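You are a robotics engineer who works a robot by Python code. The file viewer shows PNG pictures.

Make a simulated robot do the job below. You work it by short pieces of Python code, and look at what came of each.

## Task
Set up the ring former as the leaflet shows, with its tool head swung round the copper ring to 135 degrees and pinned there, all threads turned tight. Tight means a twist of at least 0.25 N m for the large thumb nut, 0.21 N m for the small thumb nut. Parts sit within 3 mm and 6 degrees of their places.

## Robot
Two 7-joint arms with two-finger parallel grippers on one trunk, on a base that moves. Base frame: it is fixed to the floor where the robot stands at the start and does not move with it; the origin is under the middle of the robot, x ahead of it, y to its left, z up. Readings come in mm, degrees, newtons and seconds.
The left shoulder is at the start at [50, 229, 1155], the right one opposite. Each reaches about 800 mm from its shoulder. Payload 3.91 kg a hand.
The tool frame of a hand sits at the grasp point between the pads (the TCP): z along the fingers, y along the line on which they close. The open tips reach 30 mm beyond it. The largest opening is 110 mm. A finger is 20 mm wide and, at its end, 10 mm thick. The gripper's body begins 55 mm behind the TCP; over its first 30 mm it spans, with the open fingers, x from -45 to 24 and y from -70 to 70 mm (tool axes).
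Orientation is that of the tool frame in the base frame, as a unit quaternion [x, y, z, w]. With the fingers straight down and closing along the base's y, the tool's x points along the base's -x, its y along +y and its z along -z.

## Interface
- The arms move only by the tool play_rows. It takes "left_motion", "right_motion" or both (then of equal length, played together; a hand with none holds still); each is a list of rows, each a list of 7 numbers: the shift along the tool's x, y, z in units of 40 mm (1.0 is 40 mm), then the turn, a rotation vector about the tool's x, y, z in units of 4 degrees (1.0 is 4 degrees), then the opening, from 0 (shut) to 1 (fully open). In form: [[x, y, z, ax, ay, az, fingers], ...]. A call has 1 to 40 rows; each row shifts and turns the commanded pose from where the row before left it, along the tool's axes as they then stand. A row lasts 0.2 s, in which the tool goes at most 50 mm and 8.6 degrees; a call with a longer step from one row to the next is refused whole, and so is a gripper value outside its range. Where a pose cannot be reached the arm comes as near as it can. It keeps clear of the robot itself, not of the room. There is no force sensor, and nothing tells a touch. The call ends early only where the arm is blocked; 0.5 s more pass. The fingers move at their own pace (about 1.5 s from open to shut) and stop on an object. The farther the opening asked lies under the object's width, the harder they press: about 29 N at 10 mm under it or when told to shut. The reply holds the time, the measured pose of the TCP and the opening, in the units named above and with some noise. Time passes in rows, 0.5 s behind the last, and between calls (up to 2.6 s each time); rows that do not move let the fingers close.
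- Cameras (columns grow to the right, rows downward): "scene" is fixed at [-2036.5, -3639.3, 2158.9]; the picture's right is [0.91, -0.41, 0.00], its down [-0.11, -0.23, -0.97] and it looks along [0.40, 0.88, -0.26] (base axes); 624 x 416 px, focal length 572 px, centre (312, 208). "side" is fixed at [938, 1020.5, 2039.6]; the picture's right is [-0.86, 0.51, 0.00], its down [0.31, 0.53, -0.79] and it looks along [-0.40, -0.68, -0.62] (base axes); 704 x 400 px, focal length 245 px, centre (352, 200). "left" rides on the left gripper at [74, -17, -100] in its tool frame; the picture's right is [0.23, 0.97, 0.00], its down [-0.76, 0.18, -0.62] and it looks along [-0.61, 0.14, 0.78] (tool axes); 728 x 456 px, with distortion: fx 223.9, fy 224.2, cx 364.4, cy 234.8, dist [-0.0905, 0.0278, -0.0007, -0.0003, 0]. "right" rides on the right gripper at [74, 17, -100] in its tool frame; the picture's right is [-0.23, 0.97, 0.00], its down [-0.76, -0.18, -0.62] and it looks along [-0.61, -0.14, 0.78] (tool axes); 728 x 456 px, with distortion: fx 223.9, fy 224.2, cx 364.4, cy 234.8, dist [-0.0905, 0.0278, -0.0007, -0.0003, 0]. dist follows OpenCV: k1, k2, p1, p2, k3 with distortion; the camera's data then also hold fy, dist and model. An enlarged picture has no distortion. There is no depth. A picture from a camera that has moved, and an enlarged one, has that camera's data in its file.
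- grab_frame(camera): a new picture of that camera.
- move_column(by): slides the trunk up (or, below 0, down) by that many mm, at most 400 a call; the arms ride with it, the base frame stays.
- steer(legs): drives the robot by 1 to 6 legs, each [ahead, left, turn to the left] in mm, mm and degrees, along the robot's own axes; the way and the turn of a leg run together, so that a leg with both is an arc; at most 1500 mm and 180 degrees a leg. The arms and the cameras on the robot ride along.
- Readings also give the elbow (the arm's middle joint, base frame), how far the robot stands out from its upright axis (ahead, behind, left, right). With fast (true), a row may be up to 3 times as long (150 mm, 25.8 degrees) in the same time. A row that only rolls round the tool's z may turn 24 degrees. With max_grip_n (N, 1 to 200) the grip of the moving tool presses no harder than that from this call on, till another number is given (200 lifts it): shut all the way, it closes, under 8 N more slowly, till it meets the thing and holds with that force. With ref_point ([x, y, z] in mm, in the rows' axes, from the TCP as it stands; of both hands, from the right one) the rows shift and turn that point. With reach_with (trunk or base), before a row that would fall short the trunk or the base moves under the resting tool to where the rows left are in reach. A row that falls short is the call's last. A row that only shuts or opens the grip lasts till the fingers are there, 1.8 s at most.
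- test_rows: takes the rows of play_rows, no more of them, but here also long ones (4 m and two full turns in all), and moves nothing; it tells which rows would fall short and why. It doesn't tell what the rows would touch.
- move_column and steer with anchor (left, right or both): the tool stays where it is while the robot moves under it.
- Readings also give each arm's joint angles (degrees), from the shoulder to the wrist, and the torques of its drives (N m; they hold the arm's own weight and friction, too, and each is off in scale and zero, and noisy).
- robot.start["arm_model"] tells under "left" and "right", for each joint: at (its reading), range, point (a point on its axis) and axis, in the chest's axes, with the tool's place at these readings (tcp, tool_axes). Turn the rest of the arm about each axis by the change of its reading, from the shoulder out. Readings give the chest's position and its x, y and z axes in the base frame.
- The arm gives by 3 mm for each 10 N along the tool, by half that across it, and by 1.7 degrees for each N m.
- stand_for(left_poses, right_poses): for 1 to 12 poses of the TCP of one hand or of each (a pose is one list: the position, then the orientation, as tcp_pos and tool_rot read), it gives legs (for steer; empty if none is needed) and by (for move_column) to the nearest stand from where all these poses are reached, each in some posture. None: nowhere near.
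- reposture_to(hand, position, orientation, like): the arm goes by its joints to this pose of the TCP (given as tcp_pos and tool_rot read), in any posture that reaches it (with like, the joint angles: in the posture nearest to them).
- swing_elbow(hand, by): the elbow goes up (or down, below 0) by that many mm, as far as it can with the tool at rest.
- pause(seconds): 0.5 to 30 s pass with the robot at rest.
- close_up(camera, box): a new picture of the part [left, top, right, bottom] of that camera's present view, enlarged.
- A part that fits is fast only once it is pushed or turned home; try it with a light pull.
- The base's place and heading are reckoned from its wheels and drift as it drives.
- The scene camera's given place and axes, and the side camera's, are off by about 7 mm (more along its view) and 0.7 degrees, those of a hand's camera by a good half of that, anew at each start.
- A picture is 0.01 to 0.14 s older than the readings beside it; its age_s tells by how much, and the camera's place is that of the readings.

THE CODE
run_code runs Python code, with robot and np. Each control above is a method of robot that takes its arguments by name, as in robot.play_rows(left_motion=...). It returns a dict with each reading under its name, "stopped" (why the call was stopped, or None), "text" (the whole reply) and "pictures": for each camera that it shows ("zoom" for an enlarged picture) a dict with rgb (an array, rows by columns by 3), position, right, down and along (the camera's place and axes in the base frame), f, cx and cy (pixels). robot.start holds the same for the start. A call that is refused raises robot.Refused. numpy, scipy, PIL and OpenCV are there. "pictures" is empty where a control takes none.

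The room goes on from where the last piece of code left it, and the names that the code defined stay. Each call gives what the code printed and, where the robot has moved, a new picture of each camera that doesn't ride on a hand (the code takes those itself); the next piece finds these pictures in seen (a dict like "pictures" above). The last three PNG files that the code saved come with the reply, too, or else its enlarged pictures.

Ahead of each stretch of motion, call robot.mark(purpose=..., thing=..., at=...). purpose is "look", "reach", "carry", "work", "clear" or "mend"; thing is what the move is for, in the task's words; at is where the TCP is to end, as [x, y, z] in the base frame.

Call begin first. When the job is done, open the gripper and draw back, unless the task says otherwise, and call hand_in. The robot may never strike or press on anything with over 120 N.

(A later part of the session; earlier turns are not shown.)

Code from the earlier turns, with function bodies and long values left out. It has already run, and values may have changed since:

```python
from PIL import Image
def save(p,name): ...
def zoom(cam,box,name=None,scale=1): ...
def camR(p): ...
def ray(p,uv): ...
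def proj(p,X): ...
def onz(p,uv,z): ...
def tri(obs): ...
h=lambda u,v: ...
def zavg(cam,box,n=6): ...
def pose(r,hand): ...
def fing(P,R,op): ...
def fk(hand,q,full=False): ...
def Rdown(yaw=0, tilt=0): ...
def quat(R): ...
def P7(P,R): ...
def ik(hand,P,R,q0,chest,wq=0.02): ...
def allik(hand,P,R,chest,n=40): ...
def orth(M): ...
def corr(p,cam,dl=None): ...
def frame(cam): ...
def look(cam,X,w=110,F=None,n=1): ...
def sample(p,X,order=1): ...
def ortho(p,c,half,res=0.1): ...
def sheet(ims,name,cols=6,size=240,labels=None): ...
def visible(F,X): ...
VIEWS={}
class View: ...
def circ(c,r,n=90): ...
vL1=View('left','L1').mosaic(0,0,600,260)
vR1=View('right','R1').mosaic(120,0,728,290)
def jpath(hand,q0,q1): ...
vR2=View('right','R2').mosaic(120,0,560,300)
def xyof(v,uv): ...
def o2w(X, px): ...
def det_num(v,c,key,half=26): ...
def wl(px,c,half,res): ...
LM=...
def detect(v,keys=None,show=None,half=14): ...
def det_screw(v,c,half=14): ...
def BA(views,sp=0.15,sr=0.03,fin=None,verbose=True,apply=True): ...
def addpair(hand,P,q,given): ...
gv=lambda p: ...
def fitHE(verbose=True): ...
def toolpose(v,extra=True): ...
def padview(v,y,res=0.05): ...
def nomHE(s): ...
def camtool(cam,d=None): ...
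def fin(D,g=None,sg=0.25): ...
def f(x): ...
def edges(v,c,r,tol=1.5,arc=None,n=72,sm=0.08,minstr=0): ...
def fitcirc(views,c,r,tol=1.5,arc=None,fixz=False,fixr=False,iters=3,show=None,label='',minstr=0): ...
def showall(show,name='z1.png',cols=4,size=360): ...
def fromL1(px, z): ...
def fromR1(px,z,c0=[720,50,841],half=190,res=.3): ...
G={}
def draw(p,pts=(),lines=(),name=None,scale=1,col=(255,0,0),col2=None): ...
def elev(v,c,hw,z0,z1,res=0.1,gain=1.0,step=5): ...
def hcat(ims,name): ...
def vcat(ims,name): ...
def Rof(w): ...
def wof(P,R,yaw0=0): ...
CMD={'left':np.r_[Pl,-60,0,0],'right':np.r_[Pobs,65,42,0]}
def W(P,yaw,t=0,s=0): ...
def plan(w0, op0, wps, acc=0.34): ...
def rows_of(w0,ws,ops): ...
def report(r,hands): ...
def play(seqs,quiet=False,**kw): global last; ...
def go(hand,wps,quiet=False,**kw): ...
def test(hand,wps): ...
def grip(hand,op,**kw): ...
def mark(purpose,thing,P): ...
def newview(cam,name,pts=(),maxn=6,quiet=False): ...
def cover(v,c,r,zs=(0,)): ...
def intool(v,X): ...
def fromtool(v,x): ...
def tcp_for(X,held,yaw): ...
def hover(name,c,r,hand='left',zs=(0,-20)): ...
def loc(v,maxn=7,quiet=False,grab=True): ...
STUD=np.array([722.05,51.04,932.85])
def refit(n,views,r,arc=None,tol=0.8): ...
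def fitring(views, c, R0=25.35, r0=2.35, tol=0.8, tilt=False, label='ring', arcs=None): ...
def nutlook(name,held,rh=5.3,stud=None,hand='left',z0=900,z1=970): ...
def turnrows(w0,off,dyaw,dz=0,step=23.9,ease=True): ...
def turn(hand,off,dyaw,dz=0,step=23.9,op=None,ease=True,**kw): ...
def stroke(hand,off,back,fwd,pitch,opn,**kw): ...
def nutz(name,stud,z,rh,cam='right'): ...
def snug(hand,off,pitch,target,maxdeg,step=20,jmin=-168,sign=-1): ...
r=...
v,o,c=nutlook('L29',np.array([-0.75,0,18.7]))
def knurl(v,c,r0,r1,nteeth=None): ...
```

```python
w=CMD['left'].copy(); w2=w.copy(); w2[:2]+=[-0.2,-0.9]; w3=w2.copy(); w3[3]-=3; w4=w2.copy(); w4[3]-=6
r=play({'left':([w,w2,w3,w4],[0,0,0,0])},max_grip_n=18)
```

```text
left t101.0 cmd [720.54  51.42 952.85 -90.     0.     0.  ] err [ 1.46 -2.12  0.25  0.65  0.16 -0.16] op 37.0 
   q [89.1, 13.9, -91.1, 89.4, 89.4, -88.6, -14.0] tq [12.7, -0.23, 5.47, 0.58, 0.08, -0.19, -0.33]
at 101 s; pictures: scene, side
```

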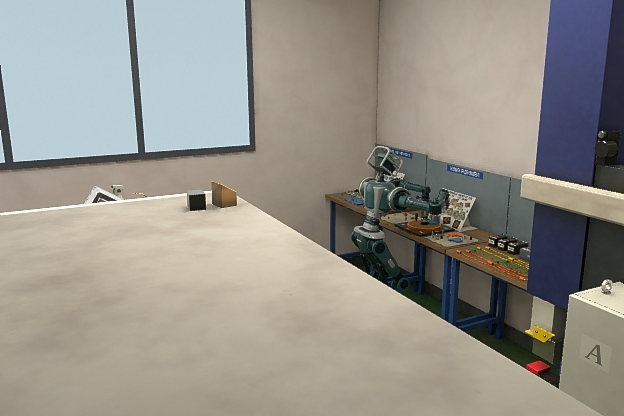

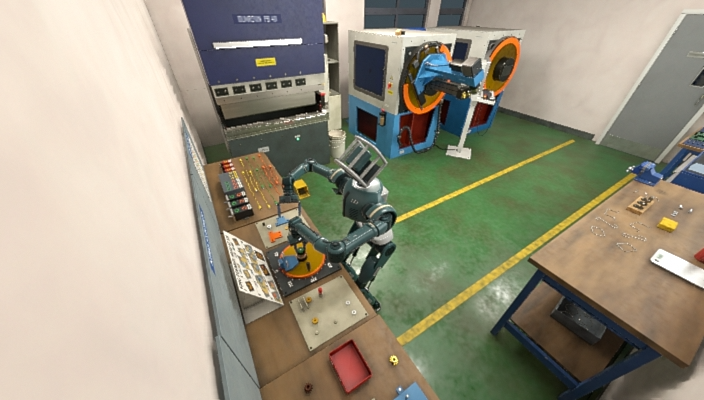

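```python
v29=v
v=newview('left','L30'); cover(v,[722.05,51.04,934.2],24)
c1,_=fitcirc([v29],[722.05,51.04,934.2],5.3,1.0,None,fixz=True,label='a'); c2,_=fitcirc([v],[722.05,51.04,934.2],5.3,1.0,None,fixz=True,label='b')
print(intool(v29,c1),intool(v,c2))
def unwrap(v,c,r,z0,z1,a0,a1):
    t=np.radians(np.arange(a0,a1,0.1)); zs=np.arange(z1,z0,-0.05)
    X=np.zeros((len(zs),len(t),3)); X[...,0]=c[0]+np.cos(t)*r; X[...,1]=c[1]+np.sin(t)*r; X[...,2]=zs[:,None]
    return Image.fromarray(np.clip(v.samp(X)*1.5,0,255).astype(np.uint8))
vcat([unwrap(v29,c1,18.6,924,936,50,170),unwrap(v,c2,18.6,924,936,50,170)],'z1.png')
```

```text
loc L30 ['n180', 'n135', 'n90'] extra [ 0.67  1.2  -0.35  0.01  0.02 -0.08] maxres 1.2 
   tool [721.92  49.75 953.13 -89.34   0.12  -0.15] err [ 1.38 -1.67  0.28  0.66  0.12 -0.15]
a [721.95  50.71 934.2 ] r 5.05 med 0.07 in 44/61
b [721.89  50.43 934.2 ] r 5.08 med 0.07 in 43/61
[ 1.04 -0.2  18.46] [ 0.72  0.03 18.93]
at 101 s; pictures: z1.png
```

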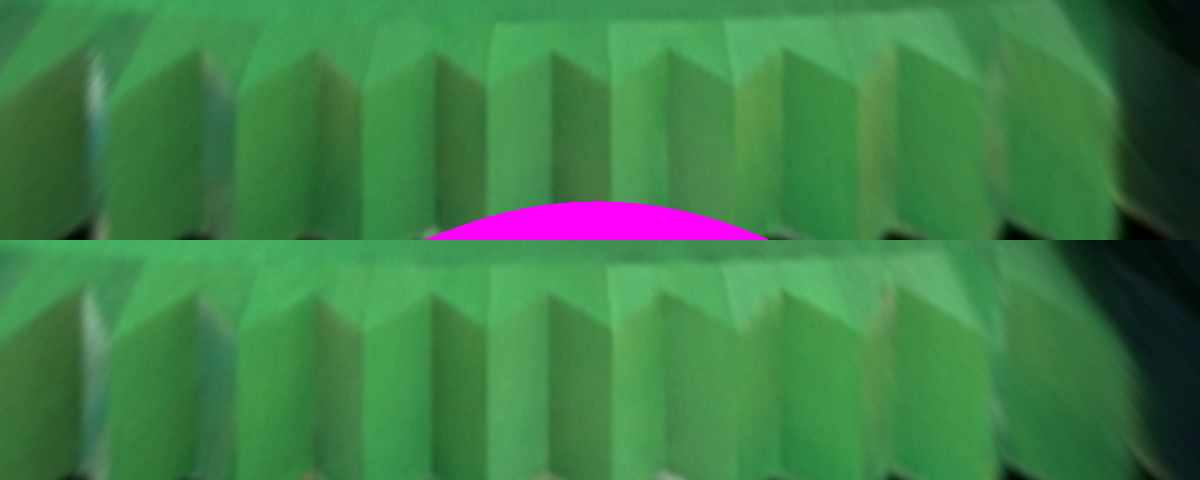

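```python
show=[]
G['hole']=fitcirc([vR1,vR2],[610.4,48.9,857],5.35,0.8,None,show=show,label='hole')
G['hole2']=fitcirc([vR1],np.r_[G['hole'][0][:2],839.4],5.3,1.2,(-50,50),fixz=True,fixr=True,show=show,label='base hole')
G['handle']=fitcirc([vL1,vR1,vR2],fromR1((146,469),915),6.5,3,None,show=show,label='handle')
G['stL']=fitcirc([vL1,vR1,vR2],fromR1((426,18),929),3,2.5,(-110,110),show=show,label='stL')
G['stR']=fitcirc([vL1,vR1,vR2],fromR1((738,14),929),3,2.5,(-110,110),show=show,label='stR')
showall(show,'z1.png',6,240)
ang=lambda X:np.degrees(np.arctan2(X[1]-STUD[1],X[0]-STUD[0])); rad=lambda X:np.hypot(X[0]-STUD[0],X[1]-STUD[1])
for k in ('hole','hole2','handle','stL','stR'): print(k,ang(G[k][0]),rad(G[k][0]))
# tick angles
for a in (90,105,120,135,150,165,180,195,210,225):
    t=np.radians(1.25-a+np.arange(-1.5,1.5,0.01)); X=np.zeros((8,len(t),3)); rr=np.linspace(137.5,139.5,8)[:,None]
    X[...,0]=STUD[0]+rr*np.cos(t); X[...,1]=STUD[1]+rr*np.sin(t); X[...,2]=LM['n45'][2]
    g=vR1.samp(X).astype(float).min(-1).mean(0); g=np.clip(g-(g.max()+g.min())/2,0,None); print(a,'%.3f'%(np.degrees((g*t).sum()/g.sum())+a),end='; ')
hcat([elev(vR2,G['handle'][0],20,850,930),elev(vR2,G['stR'][0],20,855,940),elev(VIEWS['L20o'],[718.3,308.4,850],20,820,900),elev(vR1,[718.3,308.4,850],20,815,900)],'z2.png')
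```

```text
hole [610.39  48.87 856.72] r 5.38 med 0.05 in 120/141
base hole [610.71  49.09 839.4 ] r 5.30 med 0.02 in 72/72
handle [724.62 160.93 915.35] r 8.32 med 0.22 in 84/186
stL [819.24  88.94 930.84] r 3.06 med 0.06 in 163/204
stR [820.63  17.03 930.89] r 3.03 med 0.06 in 144/191
hole -178.88912992001326 111.68249633916366
hole2 -178.99760972953146 111.35419399334879
handle 88.6597595309636 109.92487734832015
stL 21.303719749736203 104.3177768465859
stR -19.034599157184118 104.28656636276921
90 1.107; 105 1.204; 120 1.184; 135 1.198; 150 1.199; 165 1.133; 180 1.202; 195 1.148; 210 1.093; 225 1.144;
at 101 s; pictures: z1.png, z2.png
```

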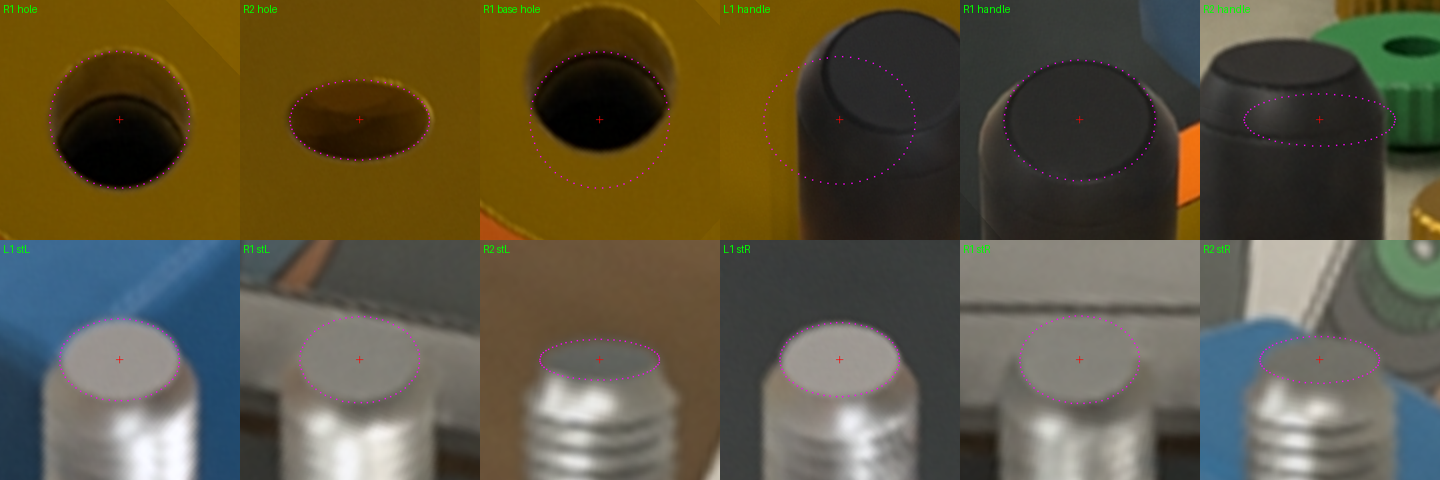

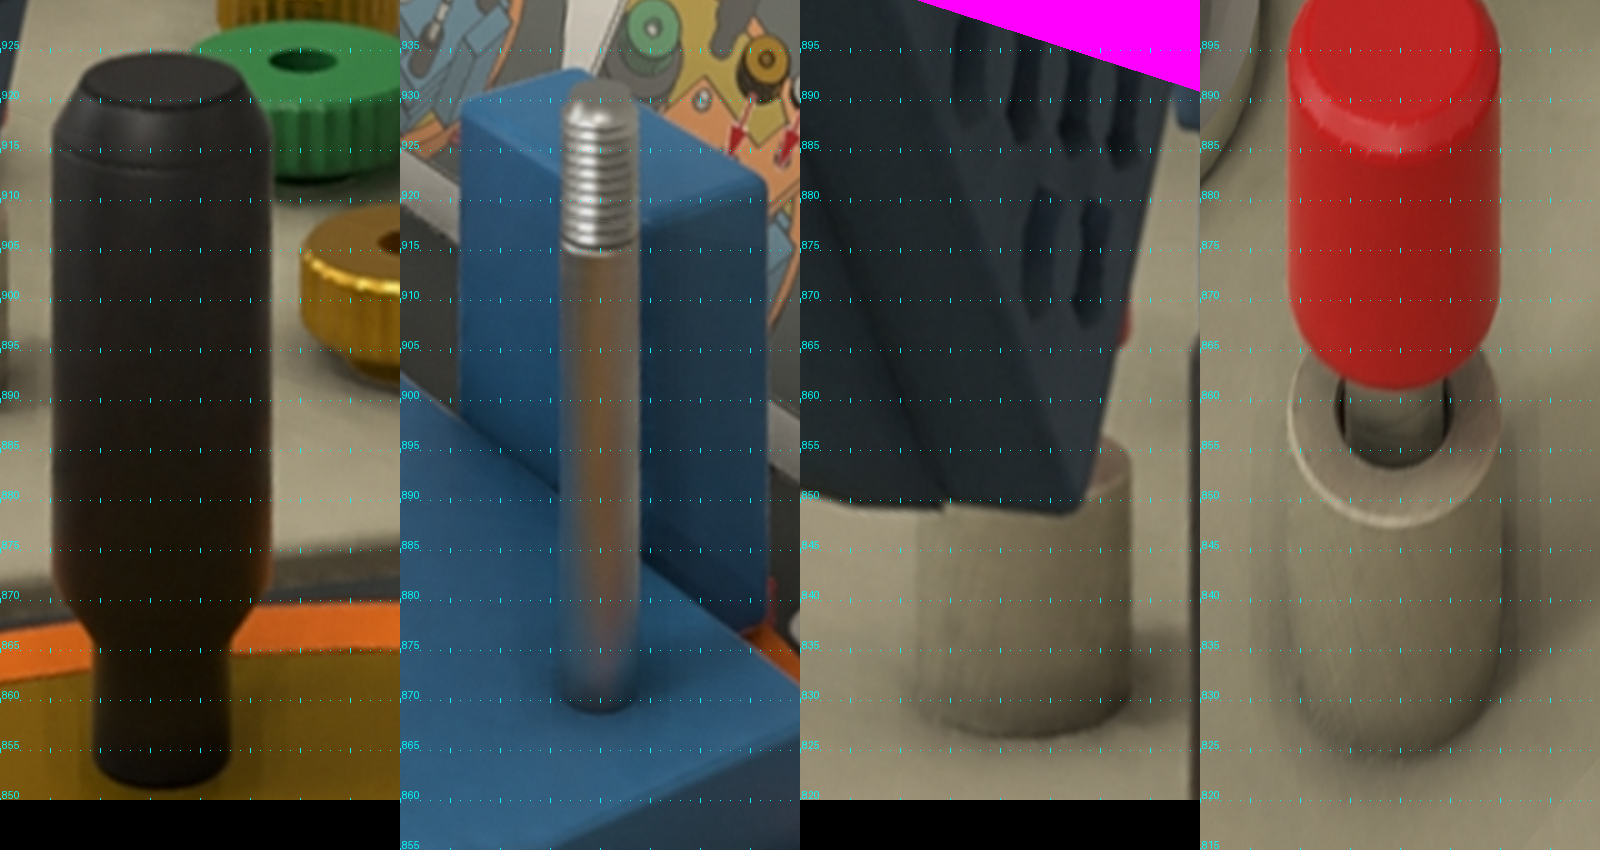

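```python
show=[]
G['handle']=fitcirc([vL1,vR1,vR2],fromR1((146,469),922),8,2,(-110,110),show=show,label='handle'); print(ang(G['handle'][0]),rad(G['handle'][0]))
G['pin']=fitcirc([vL1,vR1],fromL1((888,535),885),9,3,(-100,100),show=show,label='pin',iters=4)
G['cup']=fitcirc([vL1,vR1],np.r_[G['pin'][0][:2],853],10.8,2,(120,240),show=show,label='cup',iters=4)
showall(show,'z1.png',4,300)
```

```text
handle [719.86 156.85 923.6 ] r 8.18 med 0.06 in 170/201
91.18725442547502 105.8341163136909
pin [721.67 315.63 886.91] r 10.84 med 0.04 in 134/144
cup [721.96 315.6  849.78] r 10.42 med 0.03 in 125/137
at 101 s; pictures: z1.png
```

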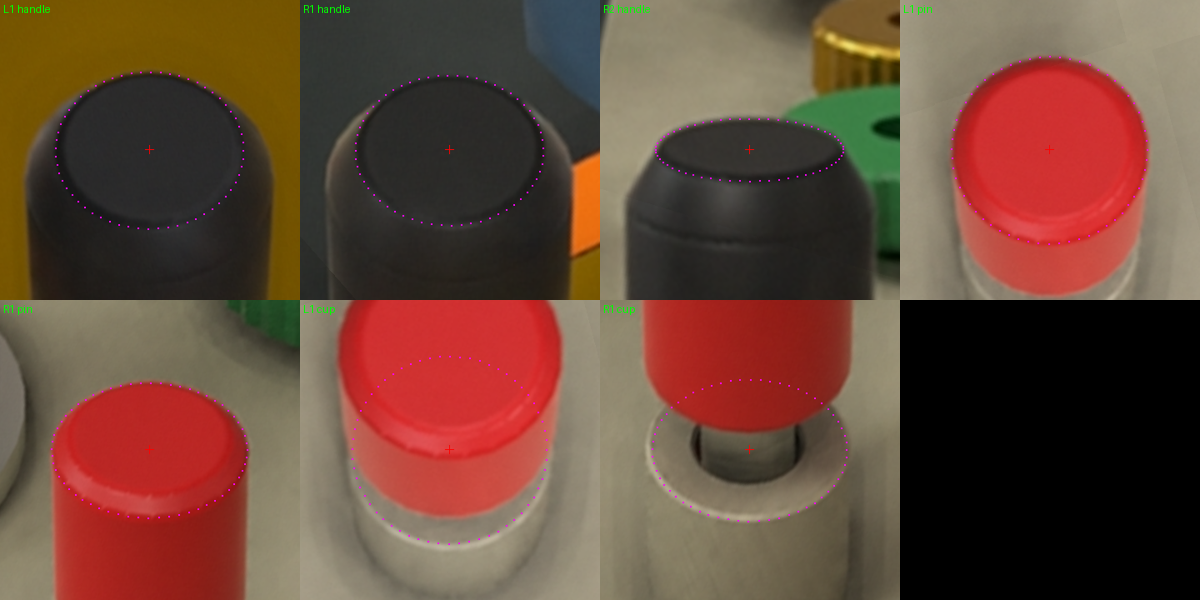

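```python
w=CMD['left'].copy()
mark('clear','large thumb nut',w); grip('left',50)
Hd=G['handle'][0]; ERRS=np.array([1.2,-0.3,-0.3]); T=np.r_[Hd[:2],920]-ERRS
wps=[(W([w[0],w[1],985],-88),None,30,18),(W([T[0],T[1],985],-58),42,40,25),(W(T,-55),None,22)]
mark('reach','turntable handle',T); go('left',wps)
v=newview('left','L31'); cover(v,Hd,20)
c,_=fitcirc([v],Hd,8.2,2.0,(-110,110),fixz=True,label='handle',iters=4); print(intool(v,c))
o=newview('right','L31o',maxn=4,quiet=True); cover(o,[722,51,900],34,(-15,40))
fitcirc([o],[722.05,51.04,934.2],5.3,0.8,None,fixr=True,fixz=True,label='nut')
hcat([draw(v.aim(Hd,30,700),lines=[circ(c,8.2)]),elev(o,STUD,35,875,945)],'z1.png')
```

```text
left t101.9 cmd [720.54  51.42 952.85 -90.     0.     0.  ] err [ 1.46 -2.12  0.25  0.16  0.08 -0.24] op 50.0 
   q [89.1, 13.9, -91.1, 89.5, 89.4, -88.7, -14.5] tq [12.5, 0.24, 5.67, 0.65, 0.08, 0.04, -0.02]
left t104.5 cmd [718.66 157.15 920.3  -55.     0.     0.  ] err [ 0.84 -0.65 -0.9  -0.18 -0.21  0.15] op 42.1 
   q [85.5, 32.1, -92.4, 101.0, 85.3, -86.1, 13.7] tq [12.29, -0.17, 5.7, 1.4, 0.06, -0.07, 0.03]
loc L31 ['n270', 'n180', 's2', 'n135'] extra [ 0.24  0.76  0.47  0.01  0.05 -0.11] maxres 0.8 
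   tool [720.55 156.56 918.7  -55.21  -0.02   0.06] err [ 1.89 -0.59 -1.6  -0.21 -0.02  0.06]
handle [719.94 156.89 923.6 ] r 8.16 med 0.03 in 60/65
[ 0.62 -0.31 -4.9 ]
nut [722.12  51.09 934.2 ] r 5.30 med 0.05 in 65/72
at 105 s; pictures: scene, side, z1.png
```

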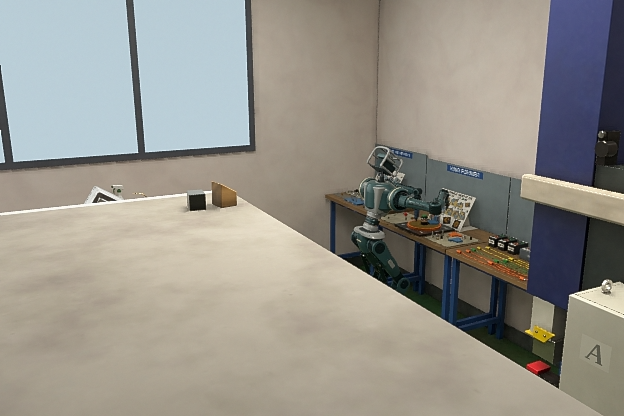

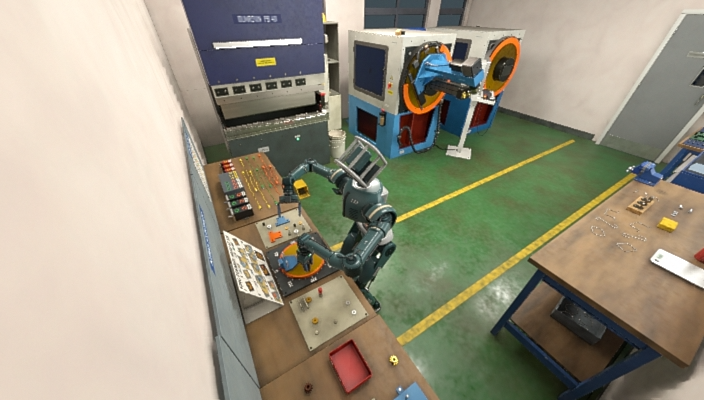

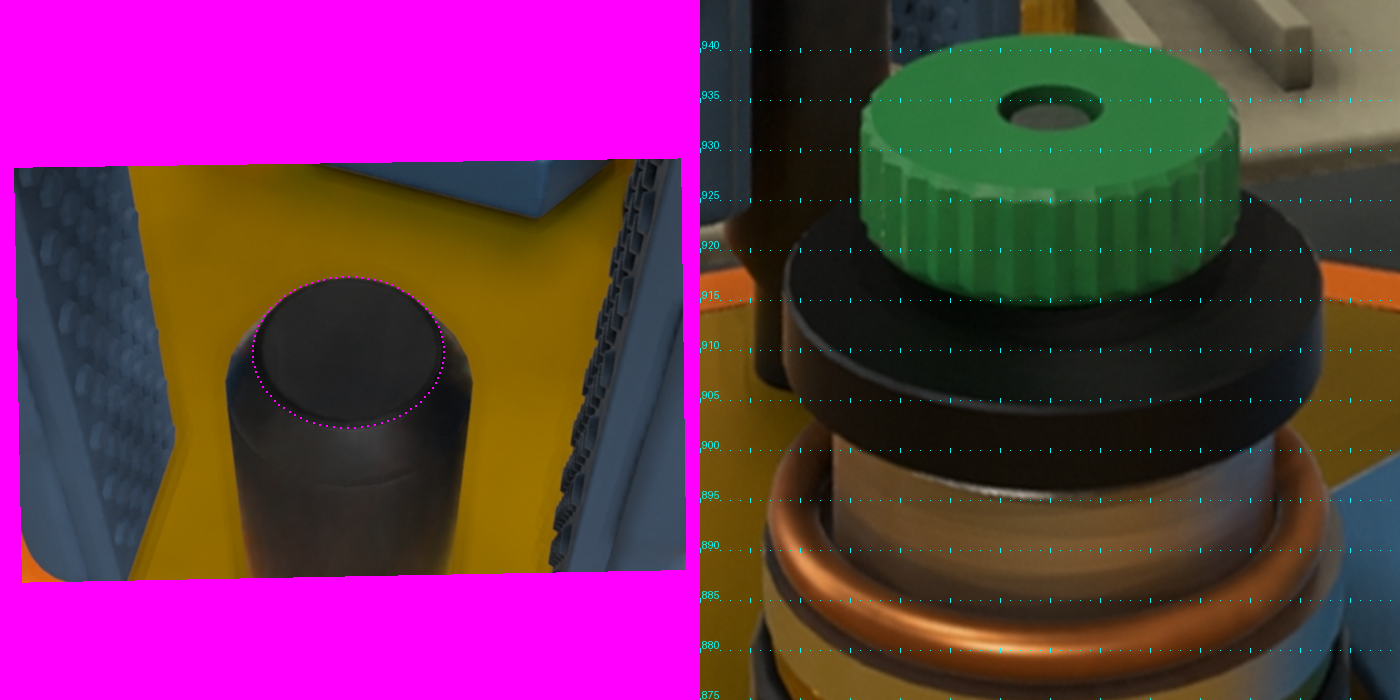

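```python
def arcrows(w0,cen,deg,step=6.0):
    n=int(np.ceil(abs(deg)/step))+3; wt=np.ones(n); wt[:3]=[0.25,0.55,0.85]; wt[-3:]=[0.75,0.45,0.2]
    s=np.cumsum(wt)/wt.sum(); ws=[]
    for t in s:
        w=w0.copy(); a=np.radians(deg*t); M2=np.array([[np.cos(a),-np.sin(a)],[np.sin(a),np.cos(a)]]); w[:2]=cen+M2@(w0[:2]-cen); w[3]+=deg*t; ws.append(w)
    return ws
cen=STUD[:2]-np.array([1.5,-0.4])
ws=arcrows(CMD['left'],cen,-134.6)
print(robot.test_rows(left_motion=rows_of(CMD['left'],ws,[0]*len(ws)))['text'])
mark('work','tool head',ws[-1]); grip('left',0,max_grip_n=22)
r=play({'left':(ws,[0]*len(ws))})
HA=-133.85
def head(u,v_,z,ha=None):
    a=np.radians(HA if ha is None else ha); return np.array([STUD[0]+u*np.cos(a)-v_*np.sin(a),STUD[1]+u*np.sin(a)+v_*np.cos(a),z])
def headangle(name,both=True):
    o=newview('right',name+'o',maxn=5); vs=[o]
    for s in (1,-1): cover(o,head(97.9,36*s,930.9),8)
    res=[]
    for s in (1,-1):
        c,_=fitcirc([o],head(97.9,36*s,930.9),3.05,2.0,(-110,110),fixz=True,fixr=True,iters=4,show=show,label='st'); res.append(c); print(ang(c)-s*20.17,rad(c))
    return o,res
show=[]; o,res=headangle('L32'); showall(show,'z2.png',2,300)
draw(frame('left'),name='z1.png',scale=1.5)
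```

```text
every row is in reach
left t105.7 cmd [718.66 157.15 920.3  -55.     0.     0.  ] err [ 0.64 -0.85 -0.8  -0.03 -0.1  -0.05] op 21.7 
   q [85.5, 32.1, -92.4, 101.0, 85.4, -86.2, 13.9] tq [11.37, 0.83, 6.14, 0.86, 0.3, 0.1, -0.14]
left t111.2 cmd [ 797.15  -21.44  920.3  -189.6     0.      0.  ] err [ 3.05  2.54 -0.7  -0.04  0.35 -0.09] op 21.7 
   q [85.2, -6.6, -91.6, 51.9, 87.1, -86.5, -131.1] tq [13.7, -3.85, 5.3, 2.61, 0.59, 1.37, 0.16]
loc L32o ['n90', 't4', 'n45', 'n180', 'n225'] extra [-1.18 -0.55 -0.7  -0.   -0.    0.05] maxres 0.6 
   tool [ 697.23 -161.25 1049.77   64.85   42.08    0.07] err [ 0.31  0.45 -0.43 -0.15  0.08  0.07]
st [679.85 -41.93 930.9 ] r 3.05 med 0.12 in 31/45
-134.58215823146497 102.09746858195065
st [627.7    3.77 930.9 ] r 3.05 med 0.08 in 17/26
-133.2194994184926 105.5281988157694
at 111 s; pictures: scene, side, z2.png, z1.png
```

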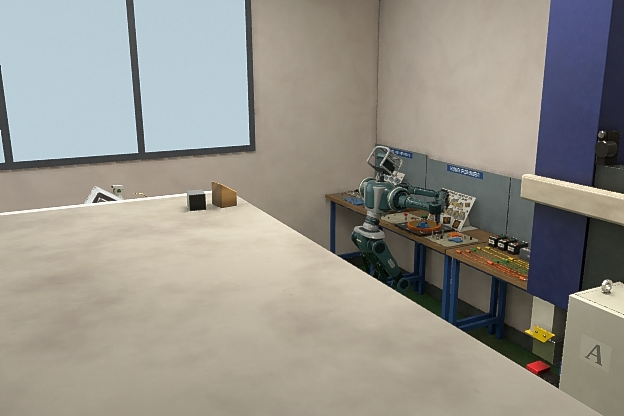

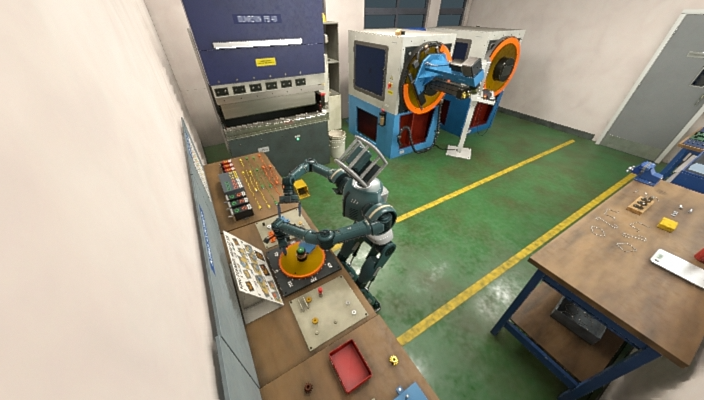

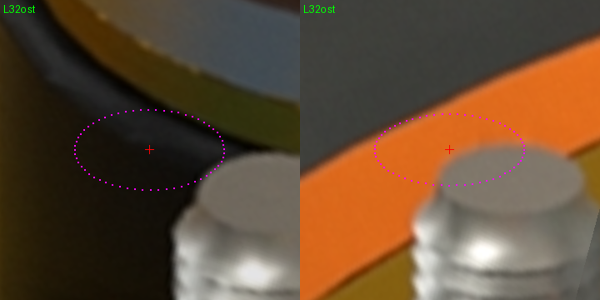

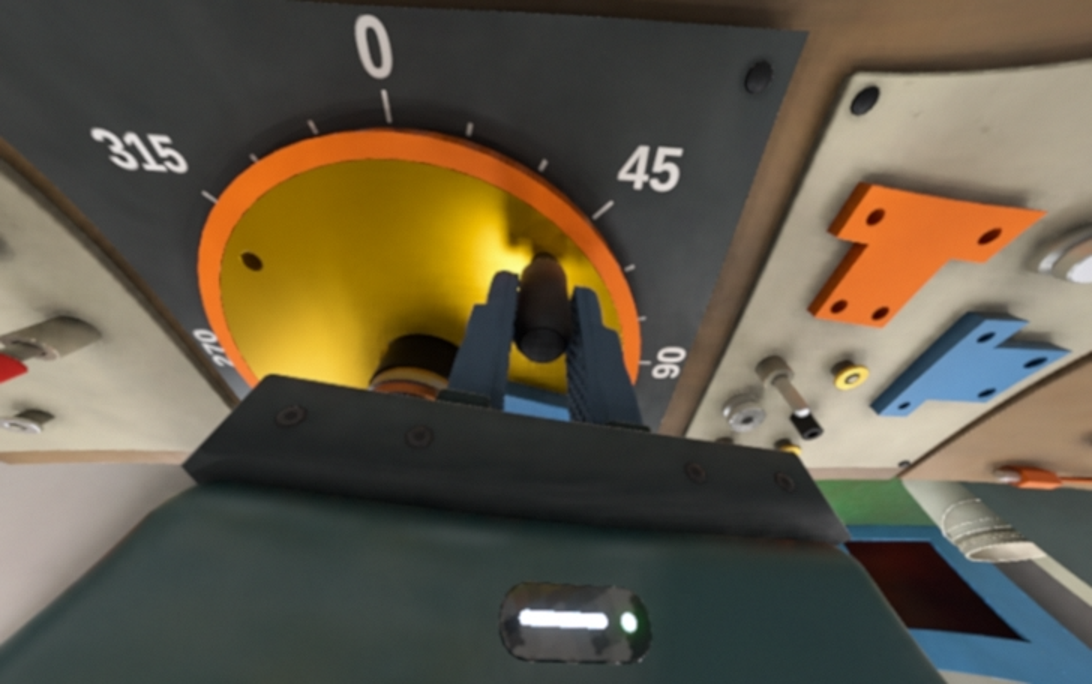

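```python
v=newview('left','L32'); v.mosaic(380,20,728,320); cover(v,head(-111.7,0,856.8),12); cover(v,[845,170,839.4],25)
def scan(v,u,v_,z,r,arc=None,rng_=5):
    best=[]
    for ha in HA+np.arange(-rng_,rng_,0.05):
        c=head(u,v_,z,ha); o_,_=v.pose(); a0=np.arctan2(c[1]-o_[1],c[0]-o_[0]); t=a0+np.radians(np.linspace(*(arc or (0,355)),48)); d=np.c_[np.cos(t),np.sin(t),0*t]
        X=np.array([c+d*(r-0.25),c+d*(r+0.25)]); im=v.samp(X).astype(float); ok=~((im[...,0]==255)&(im[...,1]==0)).any(0)
        best.append((np.minimum(np.linalg.norm(im[0]-im[1],axis=1)*ok,40).mean(),ha))
    return max(best)[1]
def headangle(v,o):
    out=[]
    if v is not None:
        ha=scan(v,-111.7,0,856.8,5.4); c,_=fitcirc([v],head(-111.7,0,856.8,ha),5.4,0.7,None,fixz=True,show=show,label='hole'); print(' hole',ang(c)-180,rad(c)); out.append(ang(c)-180)
    if o is not None:
      for s in (1,-1):
        ha=scan(o,97.9,36*s,930.9,3.05,(-110,110)); c,_=fitcirc([o],head(97.9,36*s,930.9,ha),3.05,0.6,(-110,110),fixz=True,fixr=True,show=show,label='st'); print(' stud',ang(c)-s*20.17,rad(c)); out.append(ang(c)-s*20.17)
    return out
show=[]; headangle(v,o); showall(show,'z2.png',3,300)
Image.fromarray(v.ortho([740,-290,838],170,0.28)[0]).save('z1.png')
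```

```text
loc L32 ['n45', 'n0', 't4', 'n90', 'n270'] extra [ 0.26 -0.24  0.47 -0.   -0.02 -0.06] maxres 5.1 
   tool [ 799.47  -18.97  918.74 -189.51    0.3    -0.12] err [ 2.32  2.47 -1.56  0.09  0.3  -0.12]
hole [795.73 134.69 856.8 ] r 5.59 med 0.03 in 59/68
 hole -131.37153369496167 111.47027068460706
st [683.92 -46.27 930.9 ] r 3.05 med 0.02 in 70/71
 stud -131.5684428332135 104.51038432772317
st [630.17   1.2  930.9 ] r 3.05 med 0.05 in 71/72
 stud -131.35411419151757 104.52367469388196
at 111 s; pictures: z2.png, z1.png
```

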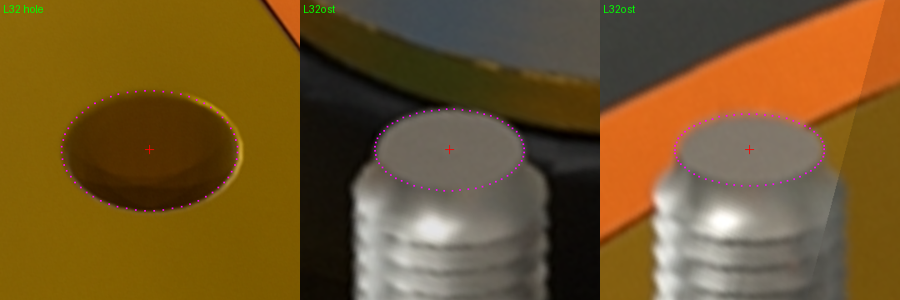

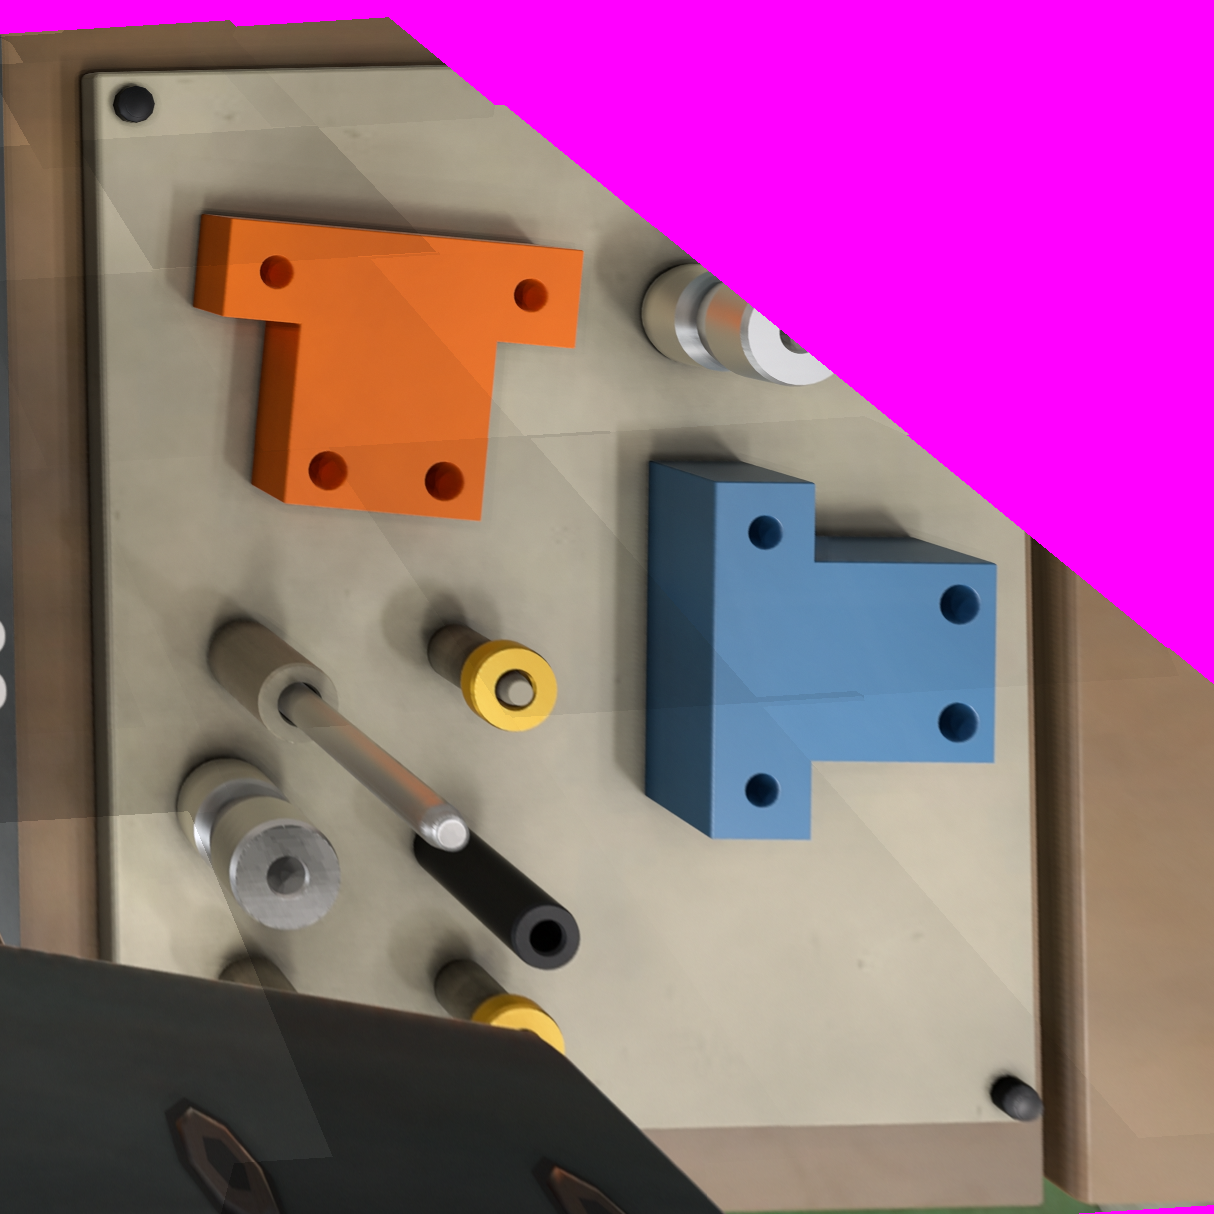

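```python
vL32=v
def arcsmall(deg,n=3):
    w0=CMD['left']; ws=[]
    for t in np.arange(1,n+1)/n:
        w=w0.copy(); a=np.radians(deg*t); M2=np.array([[np.cos(a),-np.sin(a)],[np.sin(a),np.cos(a)]]); w[:2]=cen+M2@(w0[:2]-cen); w[3]+=deg*t; ws.append(w)
    return play({'left':(ws,[0]*n)})
arcsmall(-2.3,4)
def measure_head(name):
    v=newview('left',name); cover(v,head(-111.7,0,856.8),10)
    o=newview('right',name+'o',maxn=5,quiet=True)
    for s in (1,-1): cover(o,head(97.9,36*s,930.9),8)
    return v,o,headangle(v,o)
show=[]; v,o,a=measure_head('L33'); print(np.mean(a)-HA); showall(show,'z2.png',3,300)
```

```text
left t112.4 cmd [ 794.16  -24.45  920.3  -191.9     0.      0.  ] err [ 3.44  1.85 -1.2   0.19  0.11  0.01] op 21.6 
   q [85.2, -6.7, -91.5, 52.7, 86.8, -86.4, -132.3] tq [14.01, -3.75, 5.92, 2.69, 0.78, 1.04, 0.08]
loc L33 ['n45', 'n0', 't4', 'n90'] extra [ 1.61 -0.32 -0.94  0.   -0.09  0.03] maxres 1.9 
   tool [ 796.87  -21.88  918.83 -191.7     0.15    0.02] err [ 2.7   2.58 -1.47  0.2   0.15  0.02]
hole [799.6  131.72 856.8 ] r 5.54 med 0.05 in 55/63
 hole -133.865208468345 111.9113258281866
st [679.99 -44.62 930.9 ] r 3.05 med 0.02 in 69/70
 stud -133.90635299751392 104.49972036512392
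st [628.2    5.02 930.9 ] r 3.05 med 0.05 in 62/68
 stud -133.70941924001585 104.5201328138438
0.023006431375080183
at 112 s; pictures: scene, side, z2.png
```

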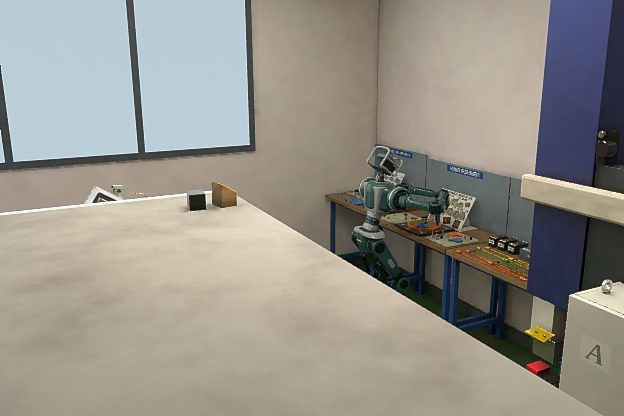

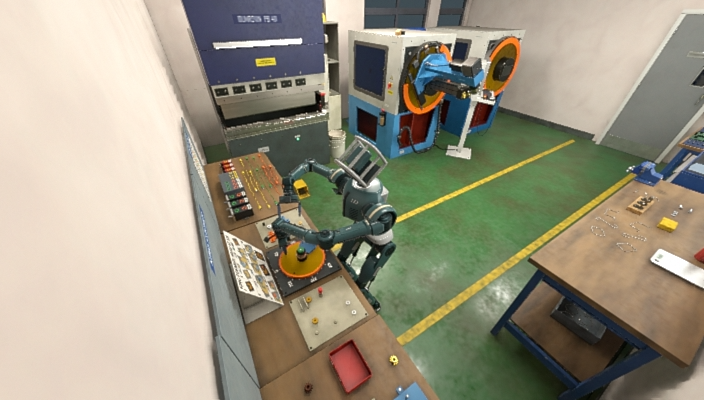

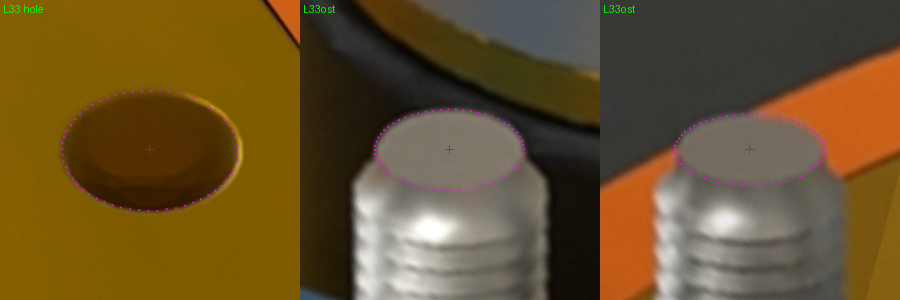

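```python
w=CMD['left'].copy(); w[:2]+=[1.2,1.8]
mark('clear','turntable handle',w); play({'left':([w,w],[0,42])},quiet=True)
Pn=np.array([721.7,315.6,886.9]); T=np.r_[Pn[:2],898]-np.array([1.2,-0.3,-0.8])
wps=[(W([w[0],w[1],990],-190),None,32,22),(W([T[0]+8,T[1]-40,990],-115),38,45,45),(W([T[0],T[1],950],-110),None,35,15),(W(T,-110),None,18)]
test('left',wps)
mark('reach','red pin',T); go('left',wps)
v=newview('left','L34'); cover(v,Pn,18,(0,-35))
c,_=fitcirc([v],Pn,10.84,2.0,(-90,90),fixz=True,fixr=True,label='pin',iters=4); print(intool(v,c))
o=newview('right','L34o',maxn=5,quiet=True)
for s in (1,-1): cover(o,head(97.9,36*s,930.9),8)
show=[]; headangle(None,o)
draw(v.aim(Pn-[0,0,10],35,800),lines=[circ(c,10.84)],name='z1.png')
```

```text
18 every row is in reach
left t117.3 cmd [ 720.5  315.9  898.8 -110.     0.     0. ] err [ 0.5  -2.1   0.3   0.05  0.09 -0.07] op 37.8 
   q [83.6, 55.6, -94.0, 104.3, 84.3, -82.0, -61.0] tq [10.72, 0.27, 5.71, 1.5, 0.03, -0.02, 0.0]
loc L34 ['n270', 's2', 's1'] extra [ 1.39  0.31  0.27 -0.01 -0.   -0.08] maxres 0.5 
   tool [ 721.58  312.95  898.39 -110.04    0.12   -0.13] err [ 1.08 -2.95 -0.41 -0.04  0.12 -0.13]
pin [721.85 315.45 886.9 ] r 10.84 med 0.03 in 68/68
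[ 2.47 -0.57 11.49]
st [680.04 -44.62 930.9 ] r 3.05 med 0.02 in 70/71
 stud -133.88102875362335 104.47618637084493
st [628.31   5.16 930.9 ] r 3.05 med 0.07 in 62/70
 stud -133.75395662293437 104.36834079218463
at 117 s; pictures: scene, side, z1.png
```

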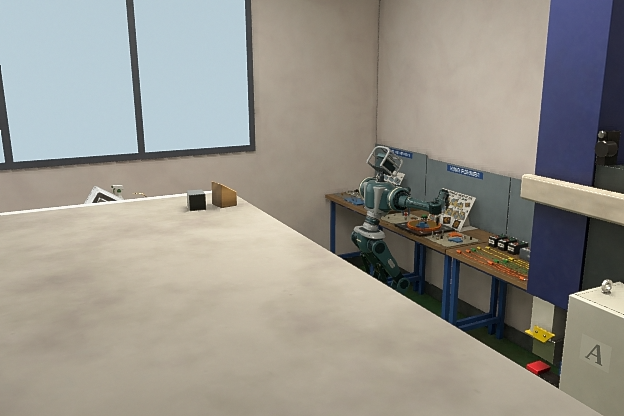

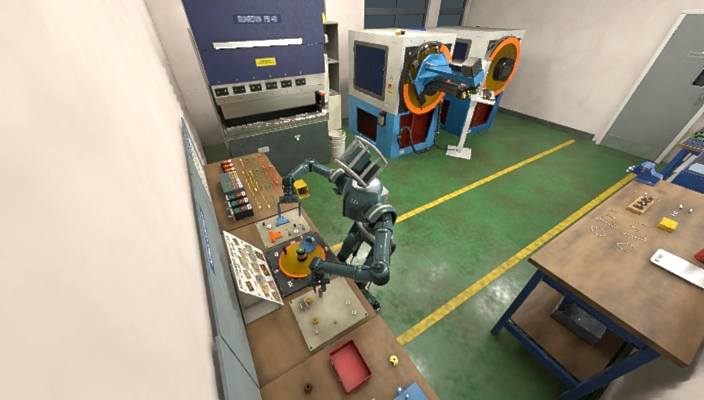

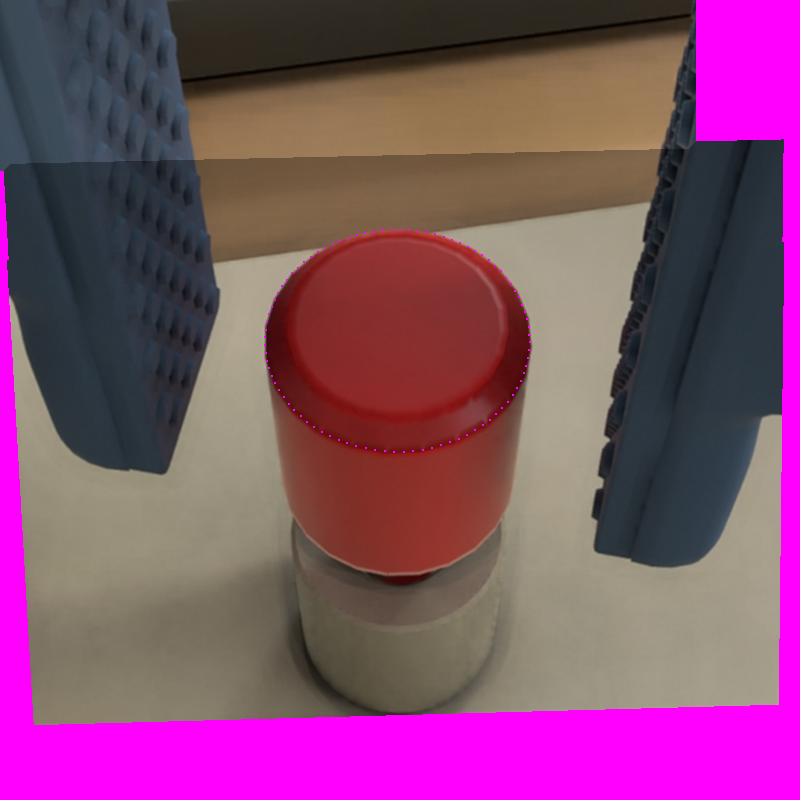

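```python
grip('left',0,max_grip_n=25)
v=newview('left','L35',quiet=True); cover(v,Pn,16)
c,_=fitcirc([v],Pn,10.84,1.5,(-70,70),fixz=True,fixr=True,label='pin'); held=intool(v,c); print(held)
HOLE=head(-111.75,0,856.8); print(HOLE)
ERRS=np.array([1.3,-0.5,-0.6]); T=tcp_for([HOLE[0],HOLE[1],856.8+60+5],held,-100)-ERRS; w=CMD['left']
wps=[(W([w[0],w[1],925],-110),None,12,0),(W([w[0],w[1],962],-110),None,25,25),(W([T[0],T[1],962],-100),None,42,18),(W(T,-100),None,10)]
mark('carry','red pin',T); go('left',wps)
v,o=hover('L36',HOLE+[0,0,30],16,zs=(-32,0,36))
hc=fromtool(v,held); print('pred',hc)
c,_=fitcirc([v],hc,10.84,1.5,(-70,70),fixz=True,fixr=True,label='pin'); ch_,_=fitcirc([v],HOLE,5.4,0.8,(100,260),fixz=True,fixr=True,label='hole')
hcat([draw(v.aim(HOLE+[0,0,20],30,800),lines=[circ(c,10.84),circ(HOLE,5.4),circ(c-[0,0,59.5],4)]),elev(o,HOLE,20,845,925)],'z1.png')
```

```text
left t118.3 cmd [ 720.5  315.9  898.8 -110.     0.     0. ] err [ 0.5  -2.3   0.4  -0.11  0.09 -0.07] op 21.0 
   q [83.6, 55.6, -94.0, 104.3, 84.3, -82.0, -61.0] tq [10.09, 0.81, 5.38, 1.35, 0.04, 0.04, -0.01]
pin [722.36 315.2  886.9 ] r 10.84 med 0.03 in 64/68
[ 2.57 -0.01 11.59]
[799.47 131.63 856.8 ]
left t121.3 cmd [ 797.73  129.59  933.99 -100.      0.      0.  ] err [ 0.77 -2.09  1.21 -0.3   0.15  0.18] op 21.0 
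   q [87.0, 20.3, -91.6, 77.6, 87.8, -86.7, -43.0] tq [13.41, 0.34, 5.09, 1.31, -0.09, 0.13, 0.02]
loc L36 ['n270', 'n0', 'n225', 'n180'] extra [ 0.41  1.24 -0.79 -0.01  0.04 -0.04] maxres 1.0 
   tool [ 798.88  127.44  934.18 -100.27    0.05    0.1 ] err [ 1.15 -2.16  0.19 -0.27  0.05  0.1 ]
loc L36o ['n90', 't4', 'n45', 'n180', 'n0', 'n225'] extra [-1.32 -2.03 -0.57 -0.   -0.06  0.02] maxres 0.5 
   tool [ 697.63 -161.88 1049.47   64.84   42.09    0.14] err [ 0.71 -0.18 -0.73 -0.16  0.09  0.14]
pred [799.35 129.96 922.59]
pin [799.37 129.89 922.59] r 10.84 med 0.03 in 68/69
hole [799.85 131.48 856.8 ] r 5.40 med 0.02 in 70/70
at 121 s; pictures: scene, side, z1.png
```

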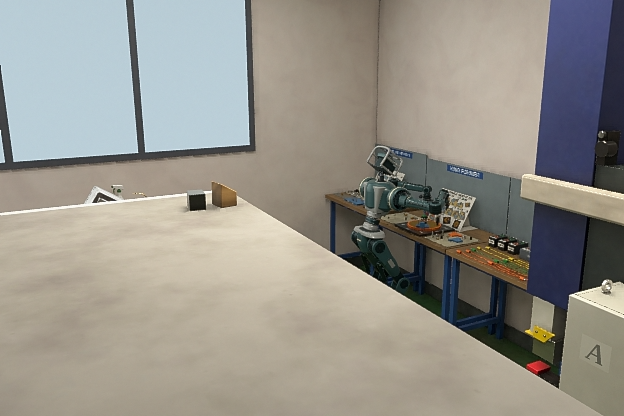

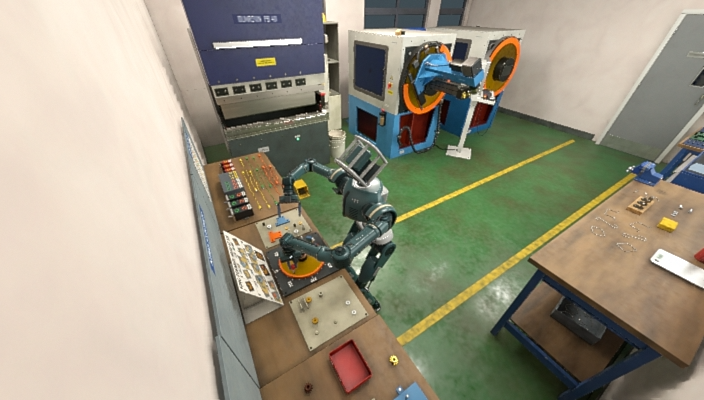

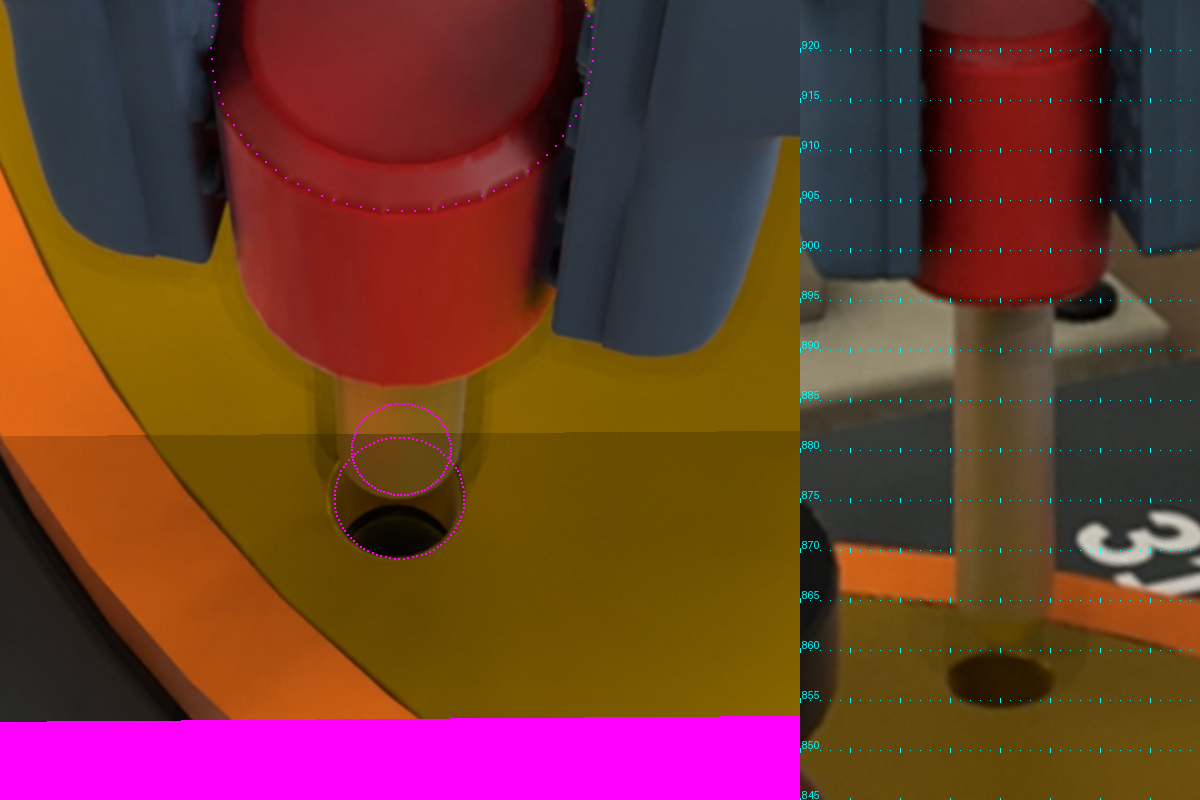

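```python
w=CMD['left'].copy(); w[:2]+=[0.15,1.4]
mark('carry','red pin',[w[0],w[1],w[2]-42])
go('left',[(w+[0,0,-2.5,0,0,0],None,2.5,1),(w+[0,0,-11,0,0,0],None,2.5)])
v=newview('left','L37'); cover(v,HOLE+[0,0,30],16,(-32,0,26)); hc=fromtool(v,held); print('pred',hc)
c,_=fitcirc([v],hc,10.84,1.5,(-70,70),fixz=True,fixr=True,label='pin')
draw(v.aim(HOLE+[0,0,20],30,800),lines=[circ(c,10.84),circ(HOLE,5.4)],name='z1.png')
```

```text
left t122.7 cmd [ 797.88  130.99  922.99 -100.      0.      0.  ] err [ 1.02 -2.59 -0.19 -0.3   0.06  0.25] op 21.0 
   q [85.8, 20.3, -91.9, 77.3, 86.9, -85.7, -43.4] tq [13.27, 0.09, 5.29, 0.54, -0.02, 0.07, -0.02]
loc L37 ['n270', 'n0', 'n225'] extra [-0.04 -0.8  -0.25  0.02  0.01 -0.15] maxres 0.4 
   tool [ 799.34  129.18  922.31 -100.27    0.21    0.17] err [ 1.46 -1.82 -0.68 -0.27  0.21  0.17]
pred [799.82 131.66 910.71]
pin [799.84 131.56 910.71] r 10.84 med 0.04 in 70/71
at 123 s; pictures: scene, side, z1.png
```

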